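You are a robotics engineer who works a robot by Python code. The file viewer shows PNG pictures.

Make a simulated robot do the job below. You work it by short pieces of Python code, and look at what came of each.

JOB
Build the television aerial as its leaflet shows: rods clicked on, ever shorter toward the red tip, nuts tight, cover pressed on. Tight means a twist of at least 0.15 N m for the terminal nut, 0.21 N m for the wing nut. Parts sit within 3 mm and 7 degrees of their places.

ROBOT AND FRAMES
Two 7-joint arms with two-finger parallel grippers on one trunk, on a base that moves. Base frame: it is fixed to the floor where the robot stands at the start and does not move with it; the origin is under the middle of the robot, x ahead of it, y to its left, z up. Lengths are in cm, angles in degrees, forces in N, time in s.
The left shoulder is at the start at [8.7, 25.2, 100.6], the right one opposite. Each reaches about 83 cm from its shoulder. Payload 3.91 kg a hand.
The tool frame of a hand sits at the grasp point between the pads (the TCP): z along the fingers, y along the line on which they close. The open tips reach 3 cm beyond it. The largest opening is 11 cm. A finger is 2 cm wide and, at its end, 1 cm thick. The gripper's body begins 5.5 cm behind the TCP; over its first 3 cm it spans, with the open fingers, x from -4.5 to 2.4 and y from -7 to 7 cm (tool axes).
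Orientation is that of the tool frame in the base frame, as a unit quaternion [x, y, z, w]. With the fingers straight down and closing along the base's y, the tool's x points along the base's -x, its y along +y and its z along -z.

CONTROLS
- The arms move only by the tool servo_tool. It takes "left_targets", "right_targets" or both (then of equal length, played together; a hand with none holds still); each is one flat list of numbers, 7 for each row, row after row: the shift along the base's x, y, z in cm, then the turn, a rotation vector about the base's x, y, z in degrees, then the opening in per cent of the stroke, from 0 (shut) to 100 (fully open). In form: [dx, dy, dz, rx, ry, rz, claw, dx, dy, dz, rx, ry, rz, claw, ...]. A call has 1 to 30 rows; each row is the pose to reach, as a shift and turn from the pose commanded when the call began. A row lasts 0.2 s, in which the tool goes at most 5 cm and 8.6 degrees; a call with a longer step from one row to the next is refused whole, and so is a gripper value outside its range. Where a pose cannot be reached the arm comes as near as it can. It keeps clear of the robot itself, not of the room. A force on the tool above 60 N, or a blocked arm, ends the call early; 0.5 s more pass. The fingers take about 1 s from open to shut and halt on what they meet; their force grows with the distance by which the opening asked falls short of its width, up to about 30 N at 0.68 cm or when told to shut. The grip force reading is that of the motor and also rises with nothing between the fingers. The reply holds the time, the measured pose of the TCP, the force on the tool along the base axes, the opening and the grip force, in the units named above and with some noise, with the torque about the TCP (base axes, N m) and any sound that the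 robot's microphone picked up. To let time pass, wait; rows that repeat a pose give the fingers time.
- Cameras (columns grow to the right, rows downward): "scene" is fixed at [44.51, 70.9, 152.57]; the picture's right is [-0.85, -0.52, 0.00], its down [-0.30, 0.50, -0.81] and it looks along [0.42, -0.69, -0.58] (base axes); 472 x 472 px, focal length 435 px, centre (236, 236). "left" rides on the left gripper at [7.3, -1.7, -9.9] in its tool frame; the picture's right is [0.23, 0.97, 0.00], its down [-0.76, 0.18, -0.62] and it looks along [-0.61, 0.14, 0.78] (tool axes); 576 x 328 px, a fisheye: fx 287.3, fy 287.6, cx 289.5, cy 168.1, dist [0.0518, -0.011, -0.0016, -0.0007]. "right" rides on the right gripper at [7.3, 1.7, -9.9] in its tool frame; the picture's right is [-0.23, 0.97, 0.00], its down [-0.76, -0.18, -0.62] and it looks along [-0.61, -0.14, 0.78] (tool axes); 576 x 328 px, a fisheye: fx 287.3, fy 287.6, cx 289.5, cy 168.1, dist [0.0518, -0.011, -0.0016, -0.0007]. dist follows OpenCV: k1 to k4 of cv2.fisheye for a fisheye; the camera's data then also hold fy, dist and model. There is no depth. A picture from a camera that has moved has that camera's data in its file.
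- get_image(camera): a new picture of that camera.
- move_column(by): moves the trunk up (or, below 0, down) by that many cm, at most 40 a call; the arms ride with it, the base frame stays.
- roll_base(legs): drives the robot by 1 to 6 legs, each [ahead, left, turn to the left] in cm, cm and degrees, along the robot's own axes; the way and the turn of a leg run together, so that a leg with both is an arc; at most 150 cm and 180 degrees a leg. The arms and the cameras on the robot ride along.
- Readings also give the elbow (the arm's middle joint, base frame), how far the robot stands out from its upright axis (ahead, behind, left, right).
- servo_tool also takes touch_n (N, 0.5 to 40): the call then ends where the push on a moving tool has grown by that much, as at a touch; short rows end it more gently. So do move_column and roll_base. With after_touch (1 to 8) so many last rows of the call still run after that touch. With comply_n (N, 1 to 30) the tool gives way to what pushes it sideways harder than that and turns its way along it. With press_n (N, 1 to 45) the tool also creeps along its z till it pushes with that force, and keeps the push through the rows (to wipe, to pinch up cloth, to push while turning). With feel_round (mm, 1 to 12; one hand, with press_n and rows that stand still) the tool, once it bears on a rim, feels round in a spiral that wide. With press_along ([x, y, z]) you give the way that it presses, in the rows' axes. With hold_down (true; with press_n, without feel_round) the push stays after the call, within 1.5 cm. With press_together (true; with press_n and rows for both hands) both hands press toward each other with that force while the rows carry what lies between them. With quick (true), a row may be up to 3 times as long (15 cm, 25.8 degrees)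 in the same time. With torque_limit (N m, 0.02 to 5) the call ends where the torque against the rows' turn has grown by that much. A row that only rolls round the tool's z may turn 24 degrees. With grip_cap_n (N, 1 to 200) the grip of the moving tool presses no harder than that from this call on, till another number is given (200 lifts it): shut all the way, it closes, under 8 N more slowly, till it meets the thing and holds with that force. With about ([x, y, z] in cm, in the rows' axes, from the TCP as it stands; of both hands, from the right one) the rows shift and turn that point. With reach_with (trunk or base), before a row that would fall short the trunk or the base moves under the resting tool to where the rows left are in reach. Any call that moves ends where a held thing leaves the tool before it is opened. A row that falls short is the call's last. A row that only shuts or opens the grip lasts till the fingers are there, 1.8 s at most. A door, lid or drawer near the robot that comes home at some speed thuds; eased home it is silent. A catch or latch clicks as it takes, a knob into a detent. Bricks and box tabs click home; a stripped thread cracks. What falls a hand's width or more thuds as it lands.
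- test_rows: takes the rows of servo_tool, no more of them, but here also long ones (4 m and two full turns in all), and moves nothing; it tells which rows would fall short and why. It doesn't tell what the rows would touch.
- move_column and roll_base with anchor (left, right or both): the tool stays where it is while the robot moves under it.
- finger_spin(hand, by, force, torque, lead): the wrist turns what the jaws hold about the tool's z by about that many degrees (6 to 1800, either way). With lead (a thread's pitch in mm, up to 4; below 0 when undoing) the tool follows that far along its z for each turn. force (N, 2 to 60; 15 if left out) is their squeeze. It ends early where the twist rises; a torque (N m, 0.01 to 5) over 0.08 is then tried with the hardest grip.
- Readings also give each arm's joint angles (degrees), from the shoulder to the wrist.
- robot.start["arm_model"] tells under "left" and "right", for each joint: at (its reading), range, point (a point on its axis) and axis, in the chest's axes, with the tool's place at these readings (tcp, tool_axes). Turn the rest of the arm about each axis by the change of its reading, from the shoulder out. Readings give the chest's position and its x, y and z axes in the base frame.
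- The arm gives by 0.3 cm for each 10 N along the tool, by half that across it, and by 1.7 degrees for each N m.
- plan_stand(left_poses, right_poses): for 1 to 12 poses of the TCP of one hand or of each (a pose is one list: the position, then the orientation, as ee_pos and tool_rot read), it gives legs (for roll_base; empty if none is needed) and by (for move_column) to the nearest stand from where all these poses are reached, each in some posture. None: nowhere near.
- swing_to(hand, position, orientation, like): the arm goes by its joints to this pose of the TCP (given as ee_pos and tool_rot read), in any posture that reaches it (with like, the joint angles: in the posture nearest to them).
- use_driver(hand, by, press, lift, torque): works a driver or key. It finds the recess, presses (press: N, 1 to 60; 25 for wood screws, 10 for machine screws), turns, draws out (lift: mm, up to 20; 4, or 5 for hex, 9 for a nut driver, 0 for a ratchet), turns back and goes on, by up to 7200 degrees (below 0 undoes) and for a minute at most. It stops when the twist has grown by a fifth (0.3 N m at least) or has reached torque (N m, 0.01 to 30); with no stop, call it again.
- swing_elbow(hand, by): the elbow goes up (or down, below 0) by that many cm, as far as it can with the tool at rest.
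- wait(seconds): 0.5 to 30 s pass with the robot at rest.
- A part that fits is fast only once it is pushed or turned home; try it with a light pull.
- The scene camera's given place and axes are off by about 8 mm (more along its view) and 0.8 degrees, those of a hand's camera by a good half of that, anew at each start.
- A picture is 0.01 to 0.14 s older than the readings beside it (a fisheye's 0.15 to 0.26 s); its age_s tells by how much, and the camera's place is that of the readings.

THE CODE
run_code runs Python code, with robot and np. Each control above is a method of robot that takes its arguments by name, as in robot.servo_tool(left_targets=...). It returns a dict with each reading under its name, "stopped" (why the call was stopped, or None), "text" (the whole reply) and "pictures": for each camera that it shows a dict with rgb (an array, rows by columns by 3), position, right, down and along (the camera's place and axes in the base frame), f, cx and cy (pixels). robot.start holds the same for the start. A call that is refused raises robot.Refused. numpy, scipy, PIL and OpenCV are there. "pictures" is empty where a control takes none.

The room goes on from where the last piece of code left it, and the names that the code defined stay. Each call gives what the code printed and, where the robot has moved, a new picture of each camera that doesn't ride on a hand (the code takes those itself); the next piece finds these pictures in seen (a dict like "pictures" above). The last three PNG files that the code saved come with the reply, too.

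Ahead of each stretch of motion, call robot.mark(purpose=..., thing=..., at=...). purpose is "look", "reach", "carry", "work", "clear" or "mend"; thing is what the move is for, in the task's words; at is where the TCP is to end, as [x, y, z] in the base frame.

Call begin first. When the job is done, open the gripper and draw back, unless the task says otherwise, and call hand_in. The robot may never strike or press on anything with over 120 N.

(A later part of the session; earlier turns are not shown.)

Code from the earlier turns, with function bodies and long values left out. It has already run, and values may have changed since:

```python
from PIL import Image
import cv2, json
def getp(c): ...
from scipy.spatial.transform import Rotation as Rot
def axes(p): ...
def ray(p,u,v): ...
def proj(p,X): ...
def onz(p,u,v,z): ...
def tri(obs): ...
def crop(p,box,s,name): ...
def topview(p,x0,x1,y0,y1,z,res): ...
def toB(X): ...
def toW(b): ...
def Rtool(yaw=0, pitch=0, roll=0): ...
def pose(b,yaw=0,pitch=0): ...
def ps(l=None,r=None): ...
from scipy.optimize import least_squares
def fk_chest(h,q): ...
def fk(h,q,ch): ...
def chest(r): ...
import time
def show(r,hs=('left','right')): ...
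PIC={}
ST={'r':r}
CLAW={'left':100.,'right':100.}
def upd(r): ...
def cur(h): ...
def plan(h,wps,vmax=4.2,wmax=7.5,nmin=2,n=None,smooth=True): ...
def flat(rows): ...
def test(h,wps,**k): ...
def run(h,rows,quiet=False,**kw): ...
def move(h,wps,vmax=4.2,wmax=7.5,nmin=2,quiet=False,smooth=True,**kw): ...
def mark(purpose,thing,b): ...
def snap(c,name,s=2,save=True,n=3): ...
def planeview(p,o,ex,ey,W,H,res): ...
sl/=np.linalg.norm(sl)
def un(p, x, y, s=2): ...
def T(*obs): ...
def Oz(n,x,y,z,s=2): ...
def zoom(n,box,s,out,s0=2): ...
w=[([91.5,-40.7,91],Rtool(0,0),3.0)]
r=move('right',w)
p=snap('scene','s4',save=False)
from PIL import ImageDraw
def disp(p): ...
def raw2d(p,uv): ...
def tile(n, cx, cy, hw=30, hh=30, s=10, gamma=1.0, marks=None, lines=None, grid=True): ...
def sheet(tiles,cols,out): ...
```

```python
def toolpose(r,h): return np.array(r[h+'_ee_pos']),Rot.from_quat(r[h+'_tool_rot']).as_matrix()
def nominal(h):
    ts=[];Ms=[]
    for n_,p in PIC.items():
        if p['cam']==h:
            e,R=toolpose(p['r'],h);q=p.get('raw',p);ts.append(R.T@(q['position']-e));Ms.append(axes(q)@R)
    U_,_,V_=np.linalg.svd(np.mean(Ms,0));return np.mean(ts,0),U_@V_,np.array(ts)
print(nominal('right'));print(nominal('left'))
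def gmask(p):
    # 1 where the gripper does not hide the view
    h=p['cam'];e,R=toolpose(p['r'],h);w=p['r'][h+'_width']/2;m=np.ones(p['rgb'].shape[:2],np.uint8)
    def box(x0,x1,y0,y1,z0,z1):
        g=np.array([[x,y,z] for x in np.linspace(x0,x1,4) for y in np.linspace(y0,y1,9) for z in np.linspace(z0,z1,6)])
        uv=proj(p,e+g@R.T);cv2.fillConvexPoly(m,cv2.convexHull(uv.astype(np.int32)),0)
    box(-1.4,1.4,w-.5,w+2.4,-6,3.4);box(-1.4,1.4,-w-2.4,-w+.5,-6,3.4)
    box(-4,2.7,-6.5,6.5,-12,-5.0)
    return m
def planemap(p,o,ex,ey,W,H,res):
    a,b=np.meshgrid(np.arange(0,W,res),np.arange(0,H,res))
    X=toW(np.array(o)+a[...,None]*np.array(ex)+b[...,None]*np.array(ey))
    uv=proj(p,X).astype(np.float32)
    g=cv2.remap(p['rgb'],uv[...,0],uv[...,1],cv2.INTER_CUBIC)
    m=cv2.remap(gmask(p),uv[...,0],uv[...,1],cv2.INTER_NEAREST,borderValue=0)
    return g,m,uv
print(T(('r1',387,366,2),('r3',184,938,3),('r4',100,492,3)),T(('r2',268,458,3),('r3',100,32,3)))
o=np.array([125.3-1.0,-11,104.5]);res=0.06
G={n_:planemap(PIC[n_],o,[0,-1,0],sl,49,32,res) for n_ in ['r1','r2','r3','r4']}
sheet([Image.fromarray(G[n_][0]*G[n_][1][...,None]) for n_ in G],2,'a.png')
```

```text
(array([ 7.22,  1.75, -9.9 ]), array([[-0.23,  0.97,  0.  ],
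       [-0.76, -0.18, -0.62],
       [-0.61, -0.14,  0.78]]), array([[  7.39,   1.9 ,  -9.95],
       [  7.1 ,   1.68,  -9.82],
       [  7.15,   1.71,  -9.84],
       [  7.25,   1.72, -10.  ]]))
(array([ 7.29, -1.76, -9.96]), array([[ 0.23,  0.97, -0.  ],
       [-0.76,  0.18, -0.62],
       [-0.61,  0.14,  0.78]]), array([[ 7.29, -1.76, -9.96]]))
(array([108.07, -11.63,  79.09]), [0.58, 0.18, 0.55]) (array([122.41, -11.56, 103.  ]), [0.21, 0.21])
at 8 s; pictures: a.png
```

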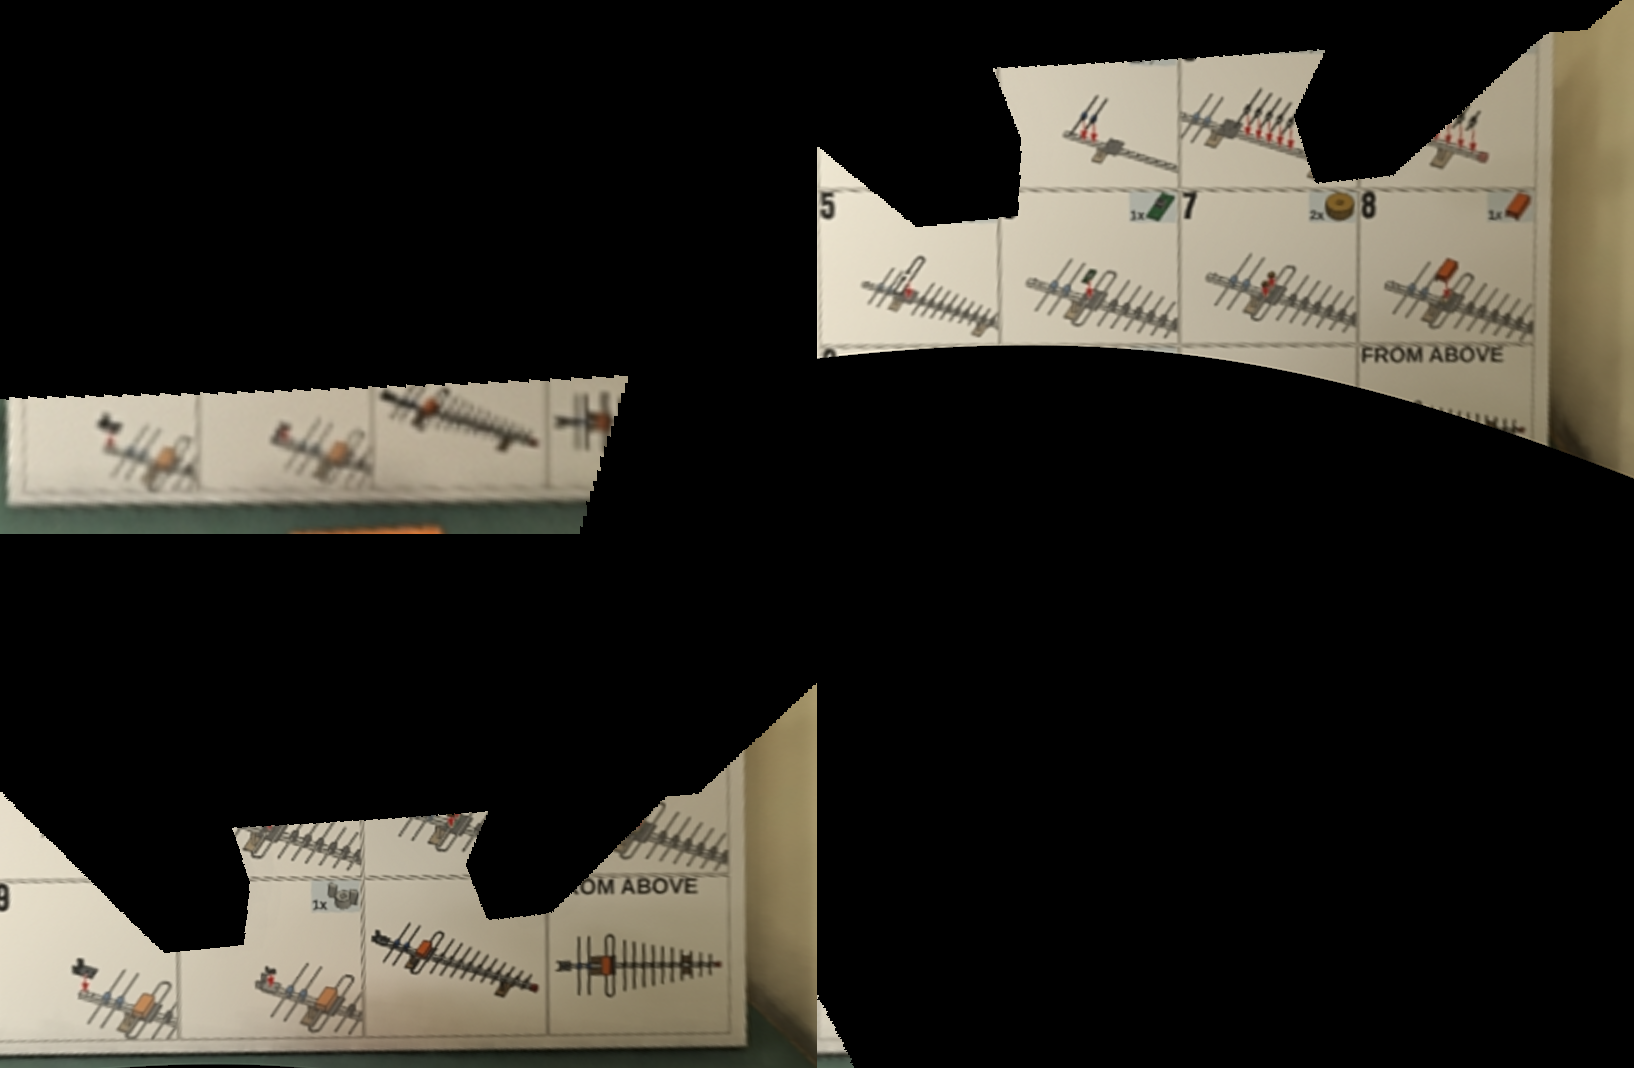

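```python
NOM={'right':(np.array([7.3,1.73,-9.92]),nominal('right')[1]),'left':(np.array([7.3,-1.73,-9.92]),nominal('left')[1])}
print(np.round(NOM['right'][1],4).tolist(),np.round(NOM['left'][1],4).tolist())
Mr=NOM['right'][1];Ml=NOM['left'][1]
sg=np.array([[-1,1,-1],[1,-1,1],[1,-1,1]])
Ms=(4*Mr+Ml*sg)/5;U_,_,V_=np.linalg.svd(Ms);Ms=U_@V_
NOM={'right':(np.array([7.3,1.73,-9.92]),Ms),'left':(np.array([7.3,-1.73,-9.92]),Ms*sg)}
def tool_of(p):
    q=p.get('raw',p);t,M=NOM[p['cam']];R=axes(q).T@M;return q['position']-R@t,R
def gmask(p):
    h=p['cam'];e,R=tool_of(p);w=p['r'][h+'_width']/2;m=np.ones(p['rgb'].shape[:2],np.uint8)
    def box(x0,x1,y0,y1,z0,z1):
        g=np.array([[x,y,z] for x in np.linspace(x0,x1,4) for y in np.linspace(y0,y1,9) for z in np.linspace(z0,z1,6)])
        uv=proj(p,e+g@R.T);cv2.fillConvexPoly(m,cv2.convexHull(uv.astype(np.int32)),0)
    box(-1.2,1.2,w-.4,w+1.9,-6,3.3);box(-1.2,1.2,-w-1.9,-w+.4,-6,3.3)
    poly=np.array([[28,0],[50,50],[54,110],[90,140],[150,114],[280,92],[400,78],[508,82],[537,14],[540,0]],float)
    if h=='left': poly[:,0]=575-poly[:,0]+0;poly[:,1]+=14*(poly[:,1]>0)
    cv2.fillPoly(m,[raw2d(p,poly).astype(np.int32)],0)
    return m
o=np.array([123.4,-9,104.5]);sl=np.array([-15.1,0,-26.0]);sl/=np.linalg.norm(sl);res=0.06
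G={n_:planemap(PIC[n_],o,[0,-1,0],sl,50,33,res) for n_ in ['r1','r2','r3','r4']}
sheet([Image.fromarray(G[n_][0]*G[n_][1][...,None]) for n_ in G],2,'a.png')
def gray(a,sig=1.5):
    g=cv2.cvtColor(a,cv2.COLOR_RGB2GRAY).astype(np.float32);return cv2.GaussianBlur(g,(0,0),sig)
def matchG(G,ref,hw=18,sr=28,thr=0.85,nmax=60,sig=2):
    g0,m0,uv0=G[ref];g0=gray(g0,sig);k=np.ones((2*hw+1,2*hw+1),np.uint8)
    cs=cv2.goodFeaturesToTrack(g0,nmax,0.05,22,mask=cv2.erode(m0,k,borderValue=0),blockSize=11)
    out=[]
    if cs is None: return out
    for c in cs[:,0].astype(int):
        x,y=c;t=g0[y-hw:y+hw+1,x-hw:x+hw+1];ob=[(ref,*uv0[y,x])]
        for n_ in G:
            if n_==ref: continue
            g,m,uv=G[n_];g=gray(g,sig);x0=max(0,x-hw-sr);y0=max(0,y-hw-sr);sub=g[y0:y+hw+sr+1,x0:x+hw+sr+1]
            c_=cv2.matchTemplate(sub,t,cv2.TM_CCOEFF_NORMED);_,mx,_,(i,j)=cv2.minMaxLoc(c_)
            if mx<thr or i in(0,c_.shape[1]-1) or j in(0,c_.shape[0]-1): continue
            X=x0+i+hw;Y=y0+j+hw
            if not m[Y-hw:Y+hw+1,X-hw:X+hw+1].all(): continue
            dx=.5*(c_[j,i-1]-c_[j,i+1])/(c_[j,i-1]-2*mx+c_[j,i+1]);dy=.5*(c_[j-1,i]-c_[j+1,i])/(c_[j-1,i]-2*mx+c_[j+1,i])
            q=[cv2.getRectSubPix(np.ascontiguousarray(uv[...,a]),(1,1),(float(X+dx),float(Y+dy)))[0,0] for a in(0,1)]
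            ob.append((n_,*q))
        if len(ob)>1: out.append(ob)
    return out
TR=matchG(G,'r3')+[t for t in matchG(G,'r2') if len(t)>2 or t[1][0]!='r3']
print(len(TR),[''.join(o_[0][1] for o_ in t) for t in TR])
sheet([tile('r4',290,270,30,35,8),tile('r1',373,243,20,20,12),tile('r4',175,163,55,40,6),tile('r1',306,187,35,25,9),tile('r4',385,160,20,20,12),tile('r1',410,188,20,20,12)],3,'b.png')
```

```text
[[-0.2265, 0.974, 0.0006], [-0.7625, -0.1769, -0.6224], [-0.6061, -0.1414, 0.7827]] [[0.2264, 0.974, -0.0012], [-0.7632, 0.1766, -0.6216], [-0.6053, 0.1416, 0.7833]]
74 ['31', '314', '31', '314', '31', '32', '31', '32', '31', '31', '31', '32', '31', '31', '314', '31', '32', '31', '312', '312', '312', '312', '31', '31', '31', '31', '31', '314', '31', '312', '31', '312', '32', '32', '31', '32', '32', '32', '31', '312', '31', '34', '314', '312', '314', '31', '31', '312', '31', '3124', '31', '31', '31', '24', '213', '214', '21', '21', '21', '213', '213', '21', '213', '213', '21', '24', '21', '21', '21', '21', '21', '21', '21', '21']
at 8 s; pictures: a.png, b.png
```

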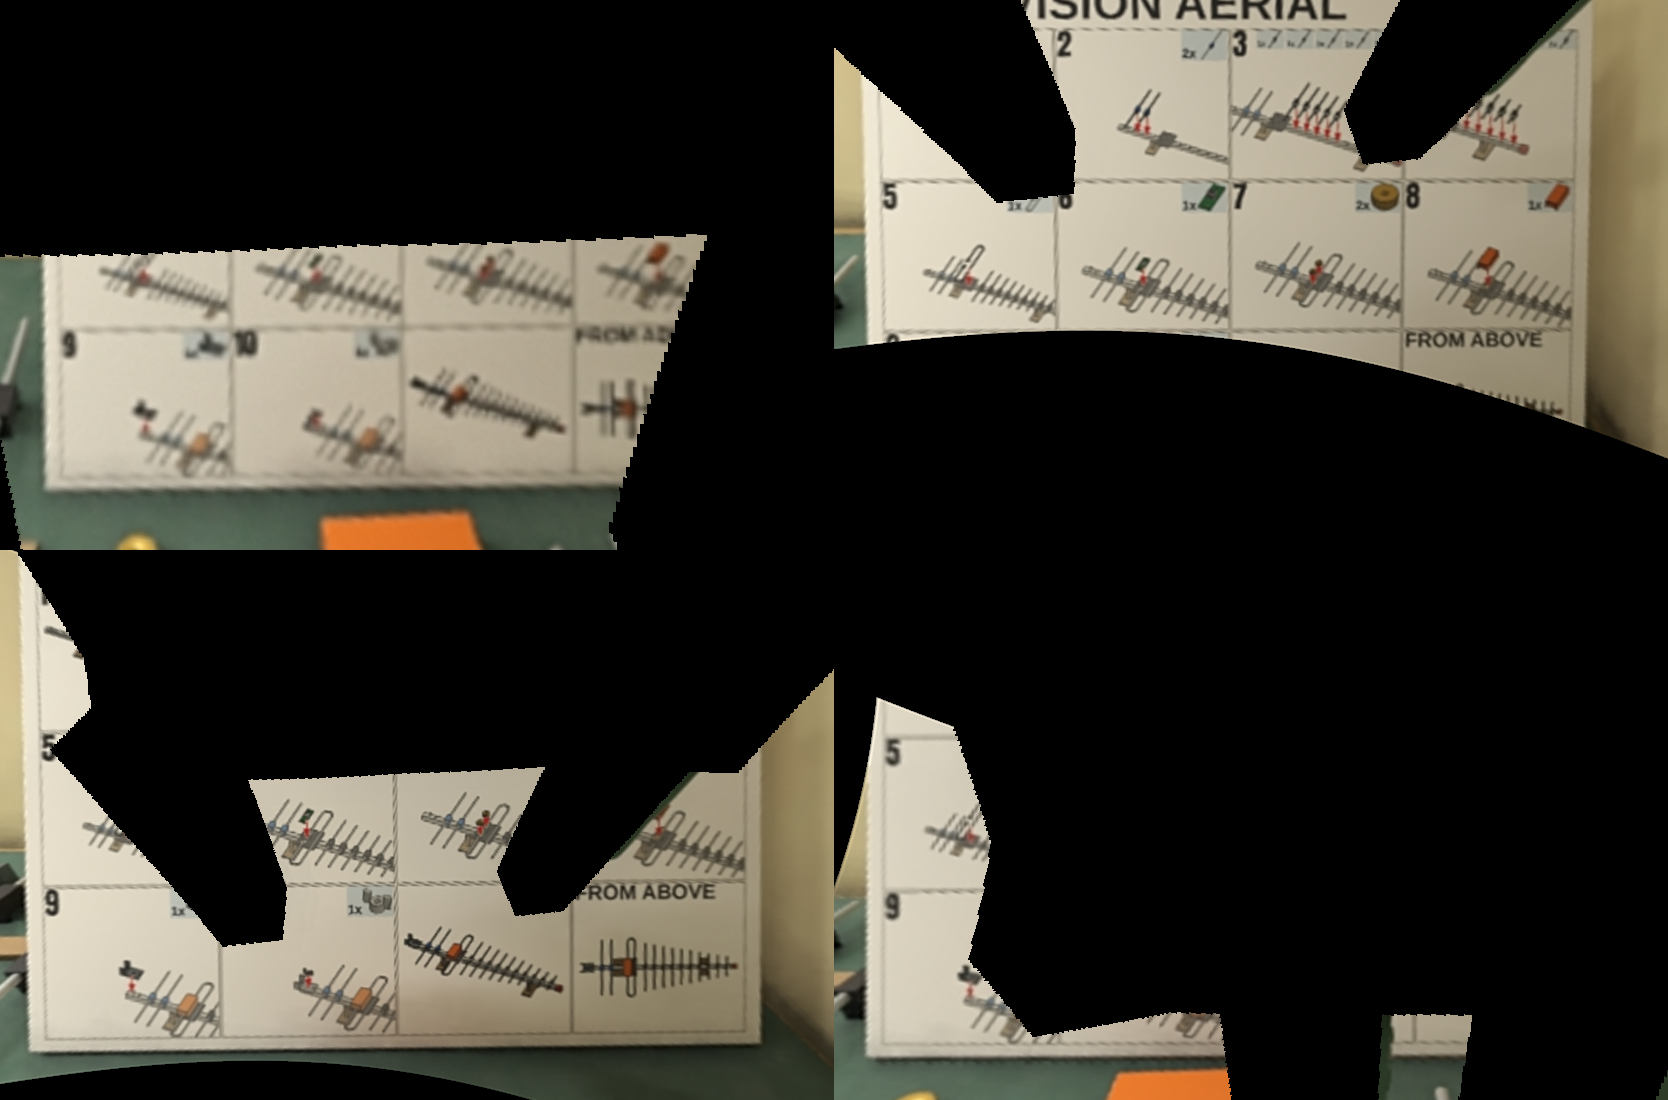

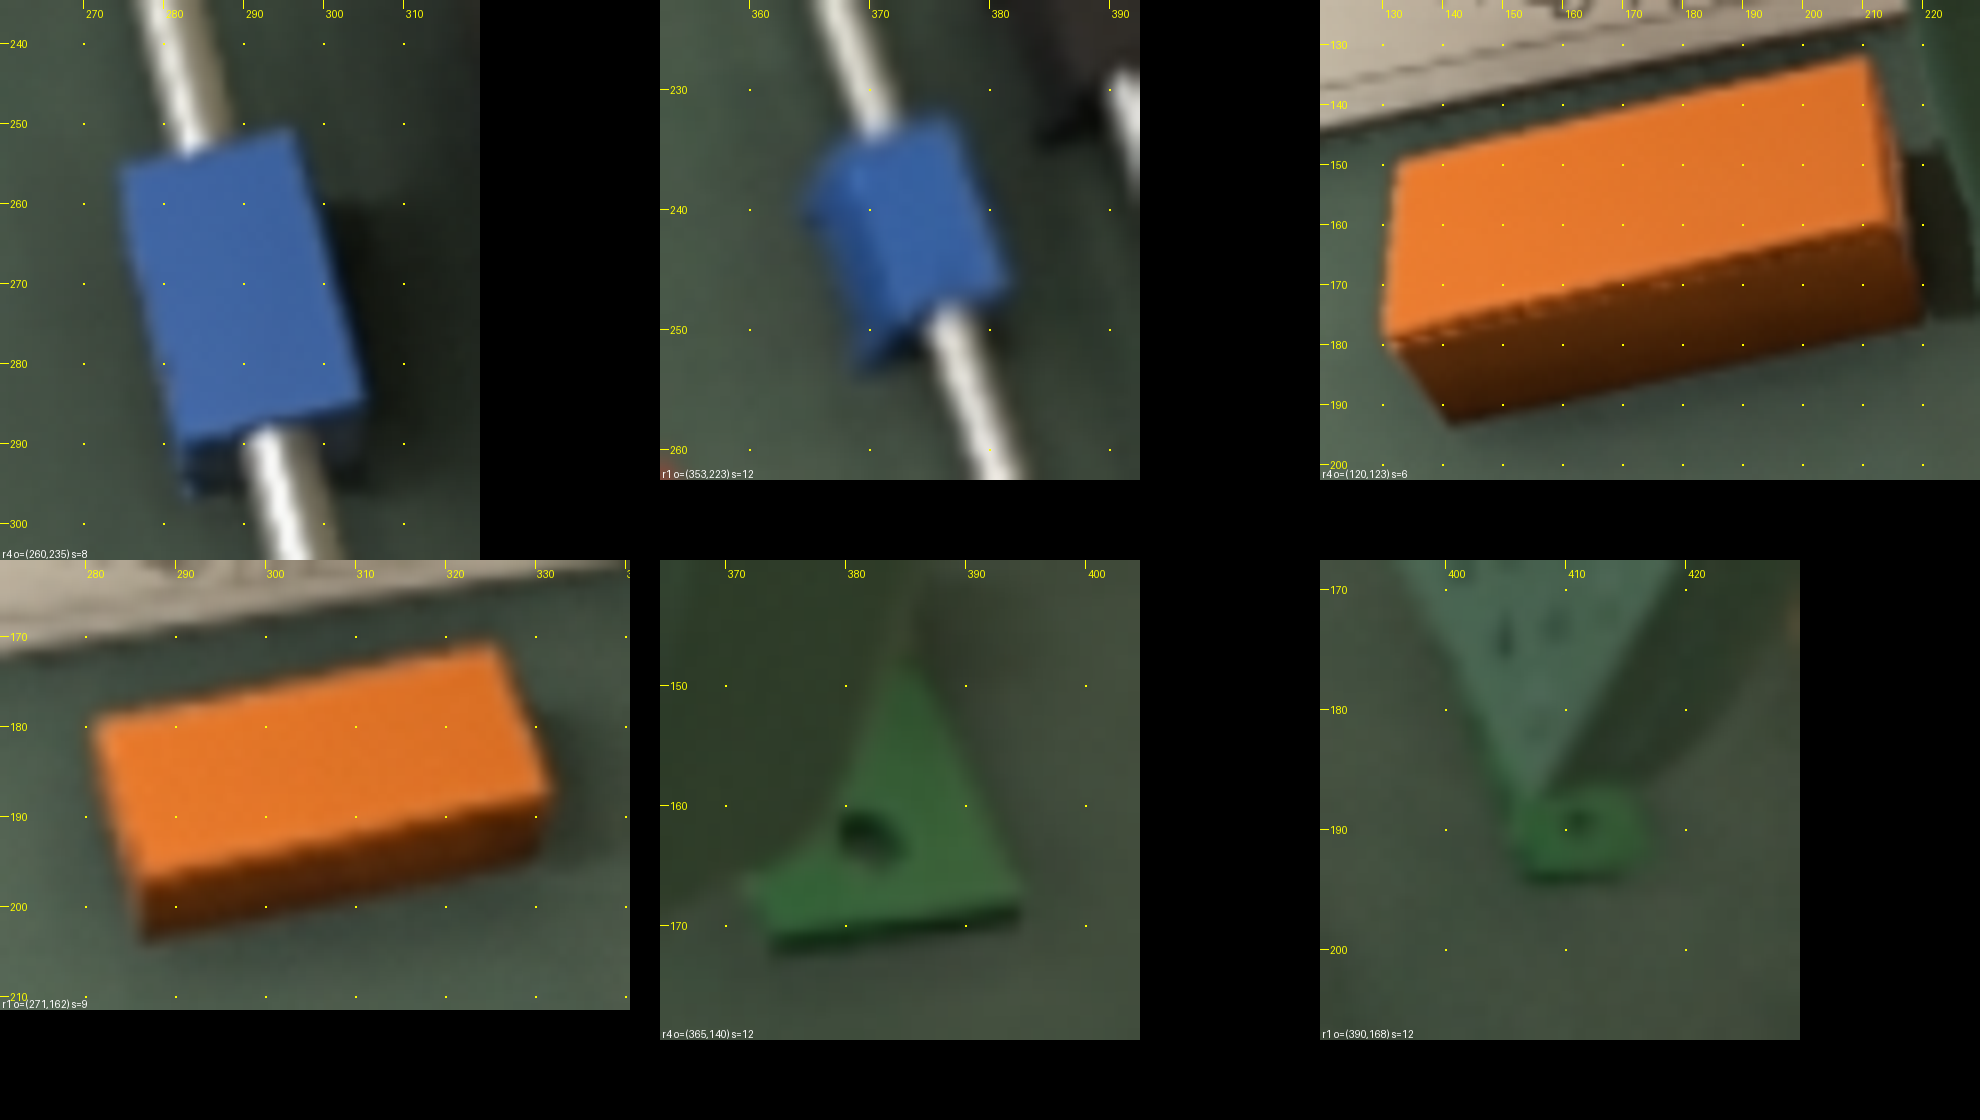

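```python
from scipy.sparse import lil_matrix
CAL={'right':np.zeros(6),'left':np.zeros(6),'scene':np.zeros(6)}
def corrected(p,c,dp=np.zeros(6)):
    q=p.get('raw',p);M=axes(q);o=dict(q)
    pos=q['position']+M.T@c[:3];M2=Rot.from_rotvec(np.radians(c[3:])).as_matrix()@M
    if dp.any():
        D=Rot.from_rotvec(np.radians(dp[3:])).as_matrix();M2=M2@D.T;pos=pos+dp[:3]
    o['position']=pos;o['right'],o['down'],o['along']=M2
    return o
def apply_cal():
    for n_,p in PIC.items():
        if 'raw' not in p: p['raw']={k:v for k,v in p.items() if k not in('rgb','r')}
        o=corrected(p,CAL[p['cam']])
        for k in['position','right','down','along']: p[k]=o[k]
apply_cal()
def D(n,x,y): return (n,*raw2d(PIC[n],[x,y]))
MAN={'bFL':[D('r4',274.2,255.2),D('r1',367.4,234.2)],'bFR':[D('r4',296.0,250.2),D('r1',376.7,231.8)],'bNR':[D('r4',305.2,284.4),D('r1',381.9,246.7)],'bNL':[D('r4',281.8,289.6),D('r1',372.2,249.2)],
'cFL':[D('r4',132.6,149.3),D('r1',280.7,179.0)],'cFR':[D('r4',210.8,131.5),D('r1',325.5,170.7)],'cNL':[D('r4',129.6,179.3),D('r1',286.0,196.8)],'cbNL':[D('r4',141.2,193.7),D('r1',286.2,204.3)],'cbNR':[D('r4',220.3,176.3),D('r1',330.2,195.0)]}
FING=[('r3',1,1,190.4,232.6),('r3',-1,1,188.3,197.5),('r3',1,-1,407.0,187.4),('r3',-1,-1,391.3,160.2),('r4',1,1,273.3,217.9),('r4',1,-1,336.2,204.0)]
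def BA(tracks,named,fing,sp=0.03,sr=0.06,verbose=True):
    tr=list(tracks)+list(named.values());names=sorted({o_[0] for t in tr for o_ in t}|{f[0] for f in fing});cams=sorted({PIC[n_]['cam'] for n_ in names})
    X0=np.array([tri([(PIC[n_],u,v) for n_,u,v in t])[0] for t in tr]);nc=6*len(cams);npo=6*len(names)
    ob={n_:[(i,o_[1],o_[2]) for i,t in enumerate(tr) for o_ in t if o_[0]==n_] for n_ in names}
    def f(x):
        X=x[nc+npo+3:].reshape(-1,3);g=x[nc+npo:nc+npo+3];out=[]
        for j,n_ in enumerate(names):
            p=PIC[n_];c=x[6*cams.index(p['cam']):][:6];dp=x[nc+6*j:][:6]
            if ob[n_]:
                a=np.array(ob[n_]);out.append(((proj(corrected(p,c,dp),X[a[:,0].astype(int)])-a[:,1:])/0.35).ravel())
        for n_,sx,sy,u,v in fing:
            p=PIC[n_];h=p['cam'];c=x[6*cams.index(h):][:6];e,R=tool_of(p)
            P_=e+R@np.array([sx*(1+g[0]),sy*(p['r'][h+'_width']/2+g[1]),3+g[2]])
            out.append((proj(corrected(p,c),P_)-raw2d(p,[u,v]))/0.5)
        out.append(x[:nc]/np.tile([.4,.4,.4,.5,.5,.5],len(cams)));out.append(x[nc:nc+npo]/np.tile([sp]*3+[sr]*3,len(names)));out.append(g/np.array([.1,.1,.15]))
        return np.concatenate(out)
    x0=np.r_[np.concatenate([CAL[c] for c in cams]),np.zeros(npo+3),X0.ravel()]
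    s=least_squares(f,x0,loss='soft_l1',max_nfev=25)
    x=s.x;C=np.linalg.inv(s.jac.T@s.jac);sd=np.sqrt(np.diag(C))
    for i,c in enumerate(cams): print(c,x[6*i:6*i+6],'sd',sd[6*i:6*i+6]);CAL[c]=x[6*i:6*i+6].copy()
    print('finger',x[nc+npo:nc+npo+3],sd[nc+npo:nc+npo+3],'rms',np.sqrt(np.mean(s.fun**2)),'fing res',s.fun[-(nc+npo+3)-2*len(fing):-(nc+npo+3)]*.5)
    if verbose:
        for j,n_ in enumerate(names): print(n_,x[nc+6*j:][:6])
    X=toB(x[nc+npo+3:].reshape(-1,3));apply_cal()
    return {k:X[len(tracks)+i] for i,k in enumerate(named)}
t=time.time();out=BA(TR,MAN,FING);print(time.time()-t)
for k,v in out.items(): print(k,v)
```

```text
right [ 0.8   0.1  -0.09 -0.14  0.36  0.27] sd [0.11 0.26 0.31 0.41 0.4  0.19]
finger [-0.02  0.11 -0.78] [0.02 0.03 0.4 ] rms 3.5899996573116053 fing res [ 0.55 -0.01  0.3  -0.3   1.37 -0.33  0.78  0.62  0.21  0.38  0.22 -0.28]
r1 [-0.1  -0.07  0.02 -0.05  0.29 -0.26]
r2 [-0.22 -0.3  -0.02 -0.48  0.09 -0.12]
r3 [ 0.02 -0.63 -0.07 -0.    0.03 -0.14]
r4 [ 0.32 -0.41  0.14 -0.11 -0.52  0.07]
14.840017318725586
bFL [ 92.   -39.57  80.56]
bFR [ 92.03 -41.26  80.55]
bNR [ 89.05 -41.12  81.64]
bNL [ 89.14 -39.51  81.29]
cFL [105.39 -27.5   80.65]
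cFR [106.35 -35.98  80.1 ]
cNL [101.28 -27.74  80.99]
cbNL [101.36 -27.83  78.33]
cbNR [102.35 -36.15  77.56]
at 8 s; pictures: none, as the robot has not moved
```

```python
def resid(t):
    X,_=tri([(PIC[n_],u,v) for n_,u,v in t]);return toB(X),[(n_,np.round(proj(PIC[n_],X)-[u,v],1).tolist()) for n_,u,v in t]
CAL['right'][:]=0;apply_cal()
for t in TR[::2]+list(MAN.values()): print(*resid(t))
for n_,sx,sy,u,v in FING:
    p=PIC[n_];e,R=tool_of(p);print(proj(p,e+R@np.array([sx,sy*p['r']['right_width']/2,3]))-raw2d(p,[u,v]))
```

```text
[110.08 -17.32  83.88] [('r3', [0.4, 3.0]), ('r1', [-0.3, -1.3])]
[110.15 -33.47  86.5 ] [('r3', [0.5, 3.6]), ('r1', [-0.2, -1.3])]
[108.49 -34.61  86.88] [('r3', [1.4, 2.7]), ('r1', [-0.5, -0.9])]
[109.63 -27.9   84.18] [('r3', [0.9, 3.0]), ('r1', [-0.4, -1.1])]
[110.48 -11.52  84.39] [('r3', [0.1, 1.5]), ('r1', [-0.1, -0.7])]
[107.81 -39.15  84.88] [('r3', [-2.4, 1.4]), ('r1', [0.9, -0.5])]
[109.26 -42.09  83.38] [('r3', [-1.9, 3.1]), ('r1', [0.8, -1.1])]
[108.08 -11.83  79.38] [('r3', [-1.7, -0.3]), ('r1', [0.5, -3.0]), ('r4', [0.5, 4.5])]
[112.87 -49.39  86.91] [('r3', [1.6, 0.9]), ('r2', [-1.3, -0.7])]
[114.5  -28.49  90.39] [('r3', [-1.8, 4.0]), ('r1', [0.9, -1.2]), ('r2', [-0.5, -0.8])]
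[113.95 -32.01  89.06] [('r3', [-1.6, 3.7]), ('r1', [1.0, -1.2]), ('r2', [-0.8, -0.5])]
[102.46 -34.72  93.8 ] [('r3', [2.3, -0.8]), ('r1', [-0.4, 0.1])]
[111.72 -30.33  86.93] [('r3', [-0.3, 3.7]), ('r1', [0.1, -1.4])]
[107.97 -38.88  86.41] [('r3', [-2.9, 2.6]), ('r1', [1.0, -0.9])]
[109.02 -31.99  84.46] [('r3', [1.3, 2.5]), ('r1', [-0.5, -0.9])]
[108.14 -32.25  83.48] [('r3', [1.3, 1.7]), ('r1', [-0.5, -0.6])]
[115.57 -34.33  90.6 ] [('r3', [0.1, 0.0]), ('r2', [-0.0, -0.0])]
[109.5  -22.3   83.24] [('r3', [0.6, 2.8]), ('r1', [-0.4, -1.1])]
[113.77 -52.78  88.77] [('r3', [1.3, 0.7]), ('r2', [-1.1, -0.6])]
[112.05 -32.33  87.47] [('r3', [-0.9, 4.1]), ('r1', [0.3, -1.5])]
[108.86 -28.32  82.9 ] [('r3', [1.1, 2.5]), ('r1', [-0.5, -0.9])]
[108.9  -11.47  81.85] [('r3', [-2.0, -9.4]), ('r1', [1.1, 3.2]), ('r4', [0.6, 1.7])]
[112.71 -13.68  87.41] [('r3', [-2.3, 0.4]), ('r1', [0.7, -2.7]), ('r4', [0.6, 3.5])]
[111.93 -46.99  84.29] [('r3', [0.4, 2.8]), ('r1', [-0.1, -1.2])]
[110.24 -35.3   87.1 ] [('r3', [0.0, 4.2]), ('r1', [0.0, -1.5])]
[113.15 -33.18  88.12] [('r3', [-1.7, 3.6]), ('r1', [0.6, -1.3])]
[108.08 -21.7   80.93] [('r3', [0.9, 2.4]), ('r1', [-0.5, -1.0])]
[114.71 -27.53  90.8 ] [('r2', [-0.4, -0.9]), ('r1', [0.9, -1.2]), ('r3', [-1.9, 4.1])]
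[113.84 -26.56  90.48] [('r2', [-0.0, -0.1]), ('r1', [0.0, 0.0])]
[113.32 -21.23  89.25] [('r2', [-0.1, -0.2]), ('r1', [0.0, 0.1])]
[114.1  -29.12  89.65] [('r2', [-0.6, -0.9]), ('r1', [0.9, -1.1]), ('r3', [-1.7, 4.0])]
[113.96 -32.13  89.08] [('r2', [-0.8, -0.5]), ('r1', [1.0, -1.2]), ('r3', [-1.6, 3.7])]
[113.33 -22.64  89.41] [('r2', [-0.1, -0.2]), ('r1', [0.0, 0.1])]
[112.36 -45.02  87.82] [('r2', [-1.6, 0.4]), ('r1', [0.8, -0.1])]
[113.3  -39.    91.47] [('r2', [-0.8, -0.3]), ('r1', [0.4, 0.2])]
[113.78 -46.41  90.46] [('r2', [-1.7, 0.9]), ('r1', [0.9, -0.3])]
[113.77 -18.07  90.06] [('r2', [-0.1, -0.2]), ('r1', [0.0, 0.1])]
[ 91.9  -39.81  80.58] [('r4', [2.3, 8.8]), ('r1', [-1.1, -4.1])]
[ 91.94 -41.48  80.59] [('r4', [2.5, 8.9]), ('r1', [-1.1, -4.1])]
[ 88.96 -41.19  81.69] [('r4', [5.1, 9.0]), ('r1', [-2.2, -3.9])]
[ 89.04 -39.63  81.35] [('r4', [4.4, 9.0]), ('r1', [-2.0, -3.9])]
[105.4  -27.72  80.37] [('r4', [-1.1, 5.0]), ('r1', [0.7, -2.9])]
[106.26 -36.22  79.81] [('r4', [-1.4, 4.2]), ('r1', [0.9, -2.3])]
[101.32 -27.99  80.71] [('r4', [-0.8, 6.2]), ('r1', [0.5, -3.5])]
[101.35 -28.06  78.05] [('r4', [-0.5, 5.7]), ('r1', [0.3, -3.3])]
[102.24 -36.43  77.35] [('r4', [-0.9, 5.5]), ('r1', [0.6, -3.0])]
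[ 7.93 -5.15]
[ 7.18 -6.08]
[18.31 -7.59]
[16.8  -6.17]
[11.72 -5.59]
[17.56 -7.56]
at 8 s; pictures: none, as the robot has not moved
```

```python
a=snap('right','r4b',save=False,n=1);print(a['age_s'],a['position'],PIC['r4']['raw']['position'])
r=upd(robot.wait(seconds=0.5));show(r)
b=snap('right','r4c',save=False,n=4);print(b['age_s'],b['position'])
c=snap('left','l1c',save=False,n=4);print(c['position'],PIC['l1']['position'])
def shift(p,q,box):
    x0,y0,x1,y1=box;A=gray(np.ascontiguousarray(disp(p)),.8)[y0:y1,x0:x1];B=gray(np.ascontiguousarray(disp(q)),.8)[y0:y1,x0:x1]
    w=np.eye(2,3,dtype=np.float32);cc,w=cv2.findTransformECC(A,B,w,cv2.MOTION_TRANSLATION);return w[:,2],cc
print(shift(PIC['r4'],a,(250,230,340,310)),shift(PIC['r4'],b,(250,230,340,310)))
print(shift(PIC['l1'],c,(230,190,330,280)),shift(PIC['l1'],c,(480,170,570,300)))
for i in range(5):
    p=robot.get_image(camera='right')['pictures']['right'];print(p['position'],p['along'],p['age_s'])
```

```text
0.234 [ 75.97 -53.05 101.01] [ 75.97 -53.05 101.01]
t 8.9 stopped None base [42.14, -5.03, -6.8] chest [49.11, -5.93, 101.81]
left B [ 77.75  11.61 110.36] z [ 0. -0. -1.] y [-0.05  1.   -0.  ] F [-0.74 -0.43  0.6 ] M [-0.02 -0.    0.02] w 11.0 g 0.0 q [149.2, 20.8, -62.5, 105.9, -55.5, 115.1, -81.3] elb [ 77.54  39.04 114.67]
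right B [ 91.45 -40.65  90.96] z [-0. -0. -1.] y [-0.  1. -0.] F [ 0.22 -0.67  0.2 ] M [ 0.03 -0.01 -0.03] w 2.94 g 0.0 q [4.8, 110.9, 33.3, 103.8, -72.3, 86.9, -152.7] elb [ 62.95 -52.6  111.09]
0.209 [ 76.05 -52.95 100.84]
[ 71.13  -2.92 120.32] [ 71.13  -2.92 120.3 ]
(array([-0., -0.], dtype=float32), 0.9999507270231731) (array([-10.16, -12.82], dtype=float32), 0.9885917955912916)
(array([-0.1 ,  0.74], dtype=float32), 0.9977809099115547) (array([0.28, 0.58], dtype=float32), 0.9921616485273731)
[ 76.05 -52.95 100.84] [ 0.57 -0.24 -0.78] 0.209
[ 76.05 -52.95 100.84] [ 0.57 -0.24 -0.78] 0.209
[ 76.05 -52.95 100.84] [ 0.57 -0.24 -0.78] 0.209
[ 76.05 -52.95 100.84] [ 0.57 -0.24 -0.78] 0.209
[ 76.05 -52.95 100.84] [ 0.57 -0.24 -0.78] 0.209
at 9 s; pictures: scene
```

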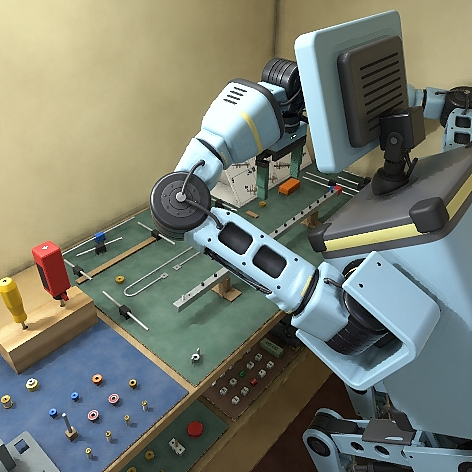

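```python
CMD={h:cur(h) for h in['left','right']}
def meas(h):
    r=ST['r'];return toB(r[h+'_ee_pos']),Rot.from_quat(r[h+'_tool_rot'])
def cur(h): return CMD[h]
def sync(*hs):
    for h in hs: CMD[h]=meas(h)
def settle(t=0.5): return upd(robot.wait(seconds=t))
def _call(h,rows,**kw):
    r=upd(robot.servo_tool(**{h+'_targets':flat(rows)},**kw));b=rows[-1];CLAW[h]=b[6]
    if r['stopped'] or 'press_n' in kw or 'comply_n' in kw: sync(h)
    else: CMD[h]=(CMD[h][0]+toB(b[:3]),Rot.from_rotvec(np.radians(b[3:6]))*CMD[h][1])
    extra=[l for l in r['text'].split('\n') if not any(l.startswith(x) for x in ['time_s','left_','right_','trunk travel','robot x','stands out','chest '])]
    if extra: print('>>',extra)
    return r
def run(h,rows,quiet=False,**kw):
    rows=np.array(rows,float)
    while len(rows)>30:
        r=_call(h,rows[:25],**kw);b=rows[24].copy()
        if r['stopped']: print('STOP',r['stopped']);return r
        rows=rows[25:].copy();rows[:,:3]-=b[:3]
        rows[:,3:6]=np.degrees((Rot.from_rotvec(np.radians(rows[:,3:6]))*Rot.from_rotvec(np.radians(b[3:6])).inv()).as_rotvec())
    r=_call(h,rows,**kw)
    if not quiet: show(r,(h,))
    return r
def show(r,hs=('left','right')):
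    print('t',r['time_s'],'stopped',r['stopped'],'base',r['robot x, y, heading'],'out',r['stands out'])
    for h in hs:
        R=Rot.from_quat(r[h+'_tool_rot']).as_matrix()
        print(h,'B',toB(r[h+'_ee_pos']),'z',np.round(toB(R[:,2]),3).tolist(),'y',np.round(toB(R[:,1]),3).tolist(),'F',toB(r[h+'_ft_force']),'M',toB(r[h+'_moment']),'w',r[h+'_width'],'g',r[h+'_grip_force'],'q',r[h+'_joint angles'],'elb',toB(r[h+'_elbow']))
def look(h,name,s=3,wait=True,save=True):
    if wait: settle()
    p=snap(h,name,s=s,save=save,n=3);apply_cal();return p
apply_cal()
sheet([tile('r4c',280,257,30,35,8),tile('r4c',167,155,55,40,6),tile('r4c',50,178,25,25,10),tile('r1',225,198,15,15,16),tile('r4c',410,220,40,45,6),tile('r1',425,208,25,20,12)],3,'b.png')
```

```text
at 9 s; pictures: b.png
```

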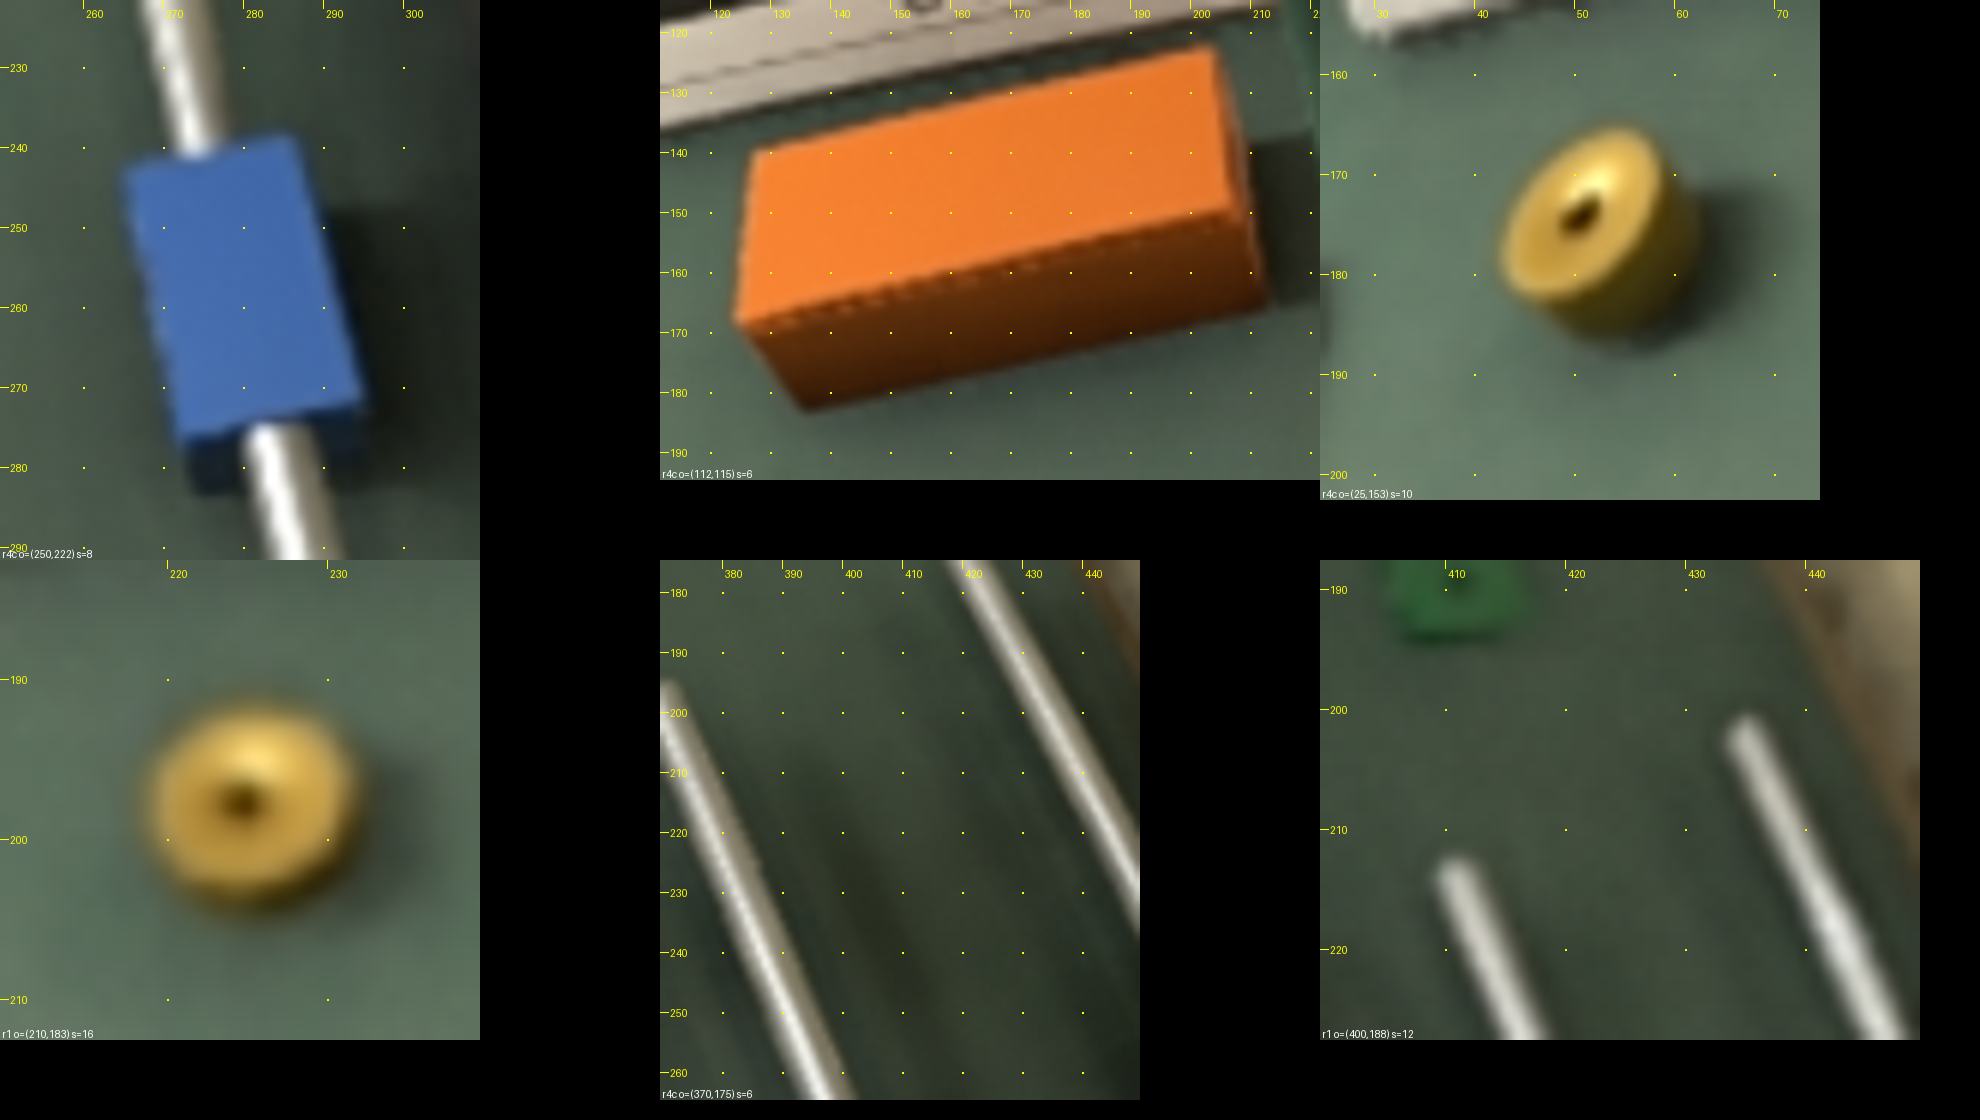

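```python
MAN={'bFL':[D('r4c',264.7,242.7),D('r1',367.4,234.2)],'bFR':[D('r4c',286.2,238.1),D('r1',376.7,231.8)],'bNR':[D('r4c',295.2,271.8),D('r1',381.9,246.7)],'bNL':[D('r4c',272.0,276.1),D('r1',372.2,249.2)],
'cFL':[D('r4c',127.0,139.7),D('r1',280.7,179.0)],'cFR':[D('r4c',203.8,121.9),D('r1',325.5,170.7)],'cNL':[D('r4c',123.8,168.6),D('r1',286.0,196.8)],'cbNL':[D('r4c',135.5,183.5),D('r1',286.2,204.3)],'cbNR':[D('r4c',213.2,165.8),D('r1',330.2,195.0)],'nut1':[D('r4c',50.7,174.1),D('r1',224.8,197.7)]}
G={n_:planemap(PIC[n_],o,[0,-1,0],sl,50,33,res) for n_ in ['r1','r4c','l1c']}
TR=matchG(G,'r4c',sig=3,hw=15)+[t for t in matchG({k:G[k] for k in['r1','l1c']},'r1',sig=3,hw=15)]
print(len(TR),[[o_[0] for o_ in t] for t in TR])
sheet([tile('l1c',188,182,25,25,10),tile('l1c',414,224,25,25,10),tile('l1c',533,206,25,20,10),tile('l1c',284,232,35,35,7),tile('r1',32,298,30,30,8),tile('l1c',258,160,25,15,10),tile('r1',36,232,25,15,10),tile('l1c',217,122,12,12,20),tile('r1',12,207,12,12,20)],3,'b.png')
```

```text
32 [['r4c', 'r1'], ['r4c', 'r1'], ['r4c', 'r1'], ['r4c', 'r1'], ['r4c', 'r1'], ['r4c', 'r1'], ['r4c', 'r1'], ['r4c', 'l1c'], ['r1', 'l1c'], ['r1', 'l1c'], ['r1', 'l1c'], ['r1', 'l1c'], ['r1', 'l1c'], ['r1', 'l1c'], ['r1', 'l1c'], ['r1', 'l1c'], ['r1', 'l1c'], ['r1', 'l1c'], ['r1', 'l1c'], ['r1', 'l1c'], ['r1', 'l1c'], ['r1', 'l1c'], ['r1', 'l1c'], ['r1', 'l1c'], ['r1', 'l1c'], ['r1', 'l1c'], ['r1', 'l1c'], ['r1', 'l1c'], ['r1', 'l1c'], ['r1', 'l1c'], ['r1', 'l1c'], ['r1', 'l1c']]
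at 9 s; pictures: b.png
```

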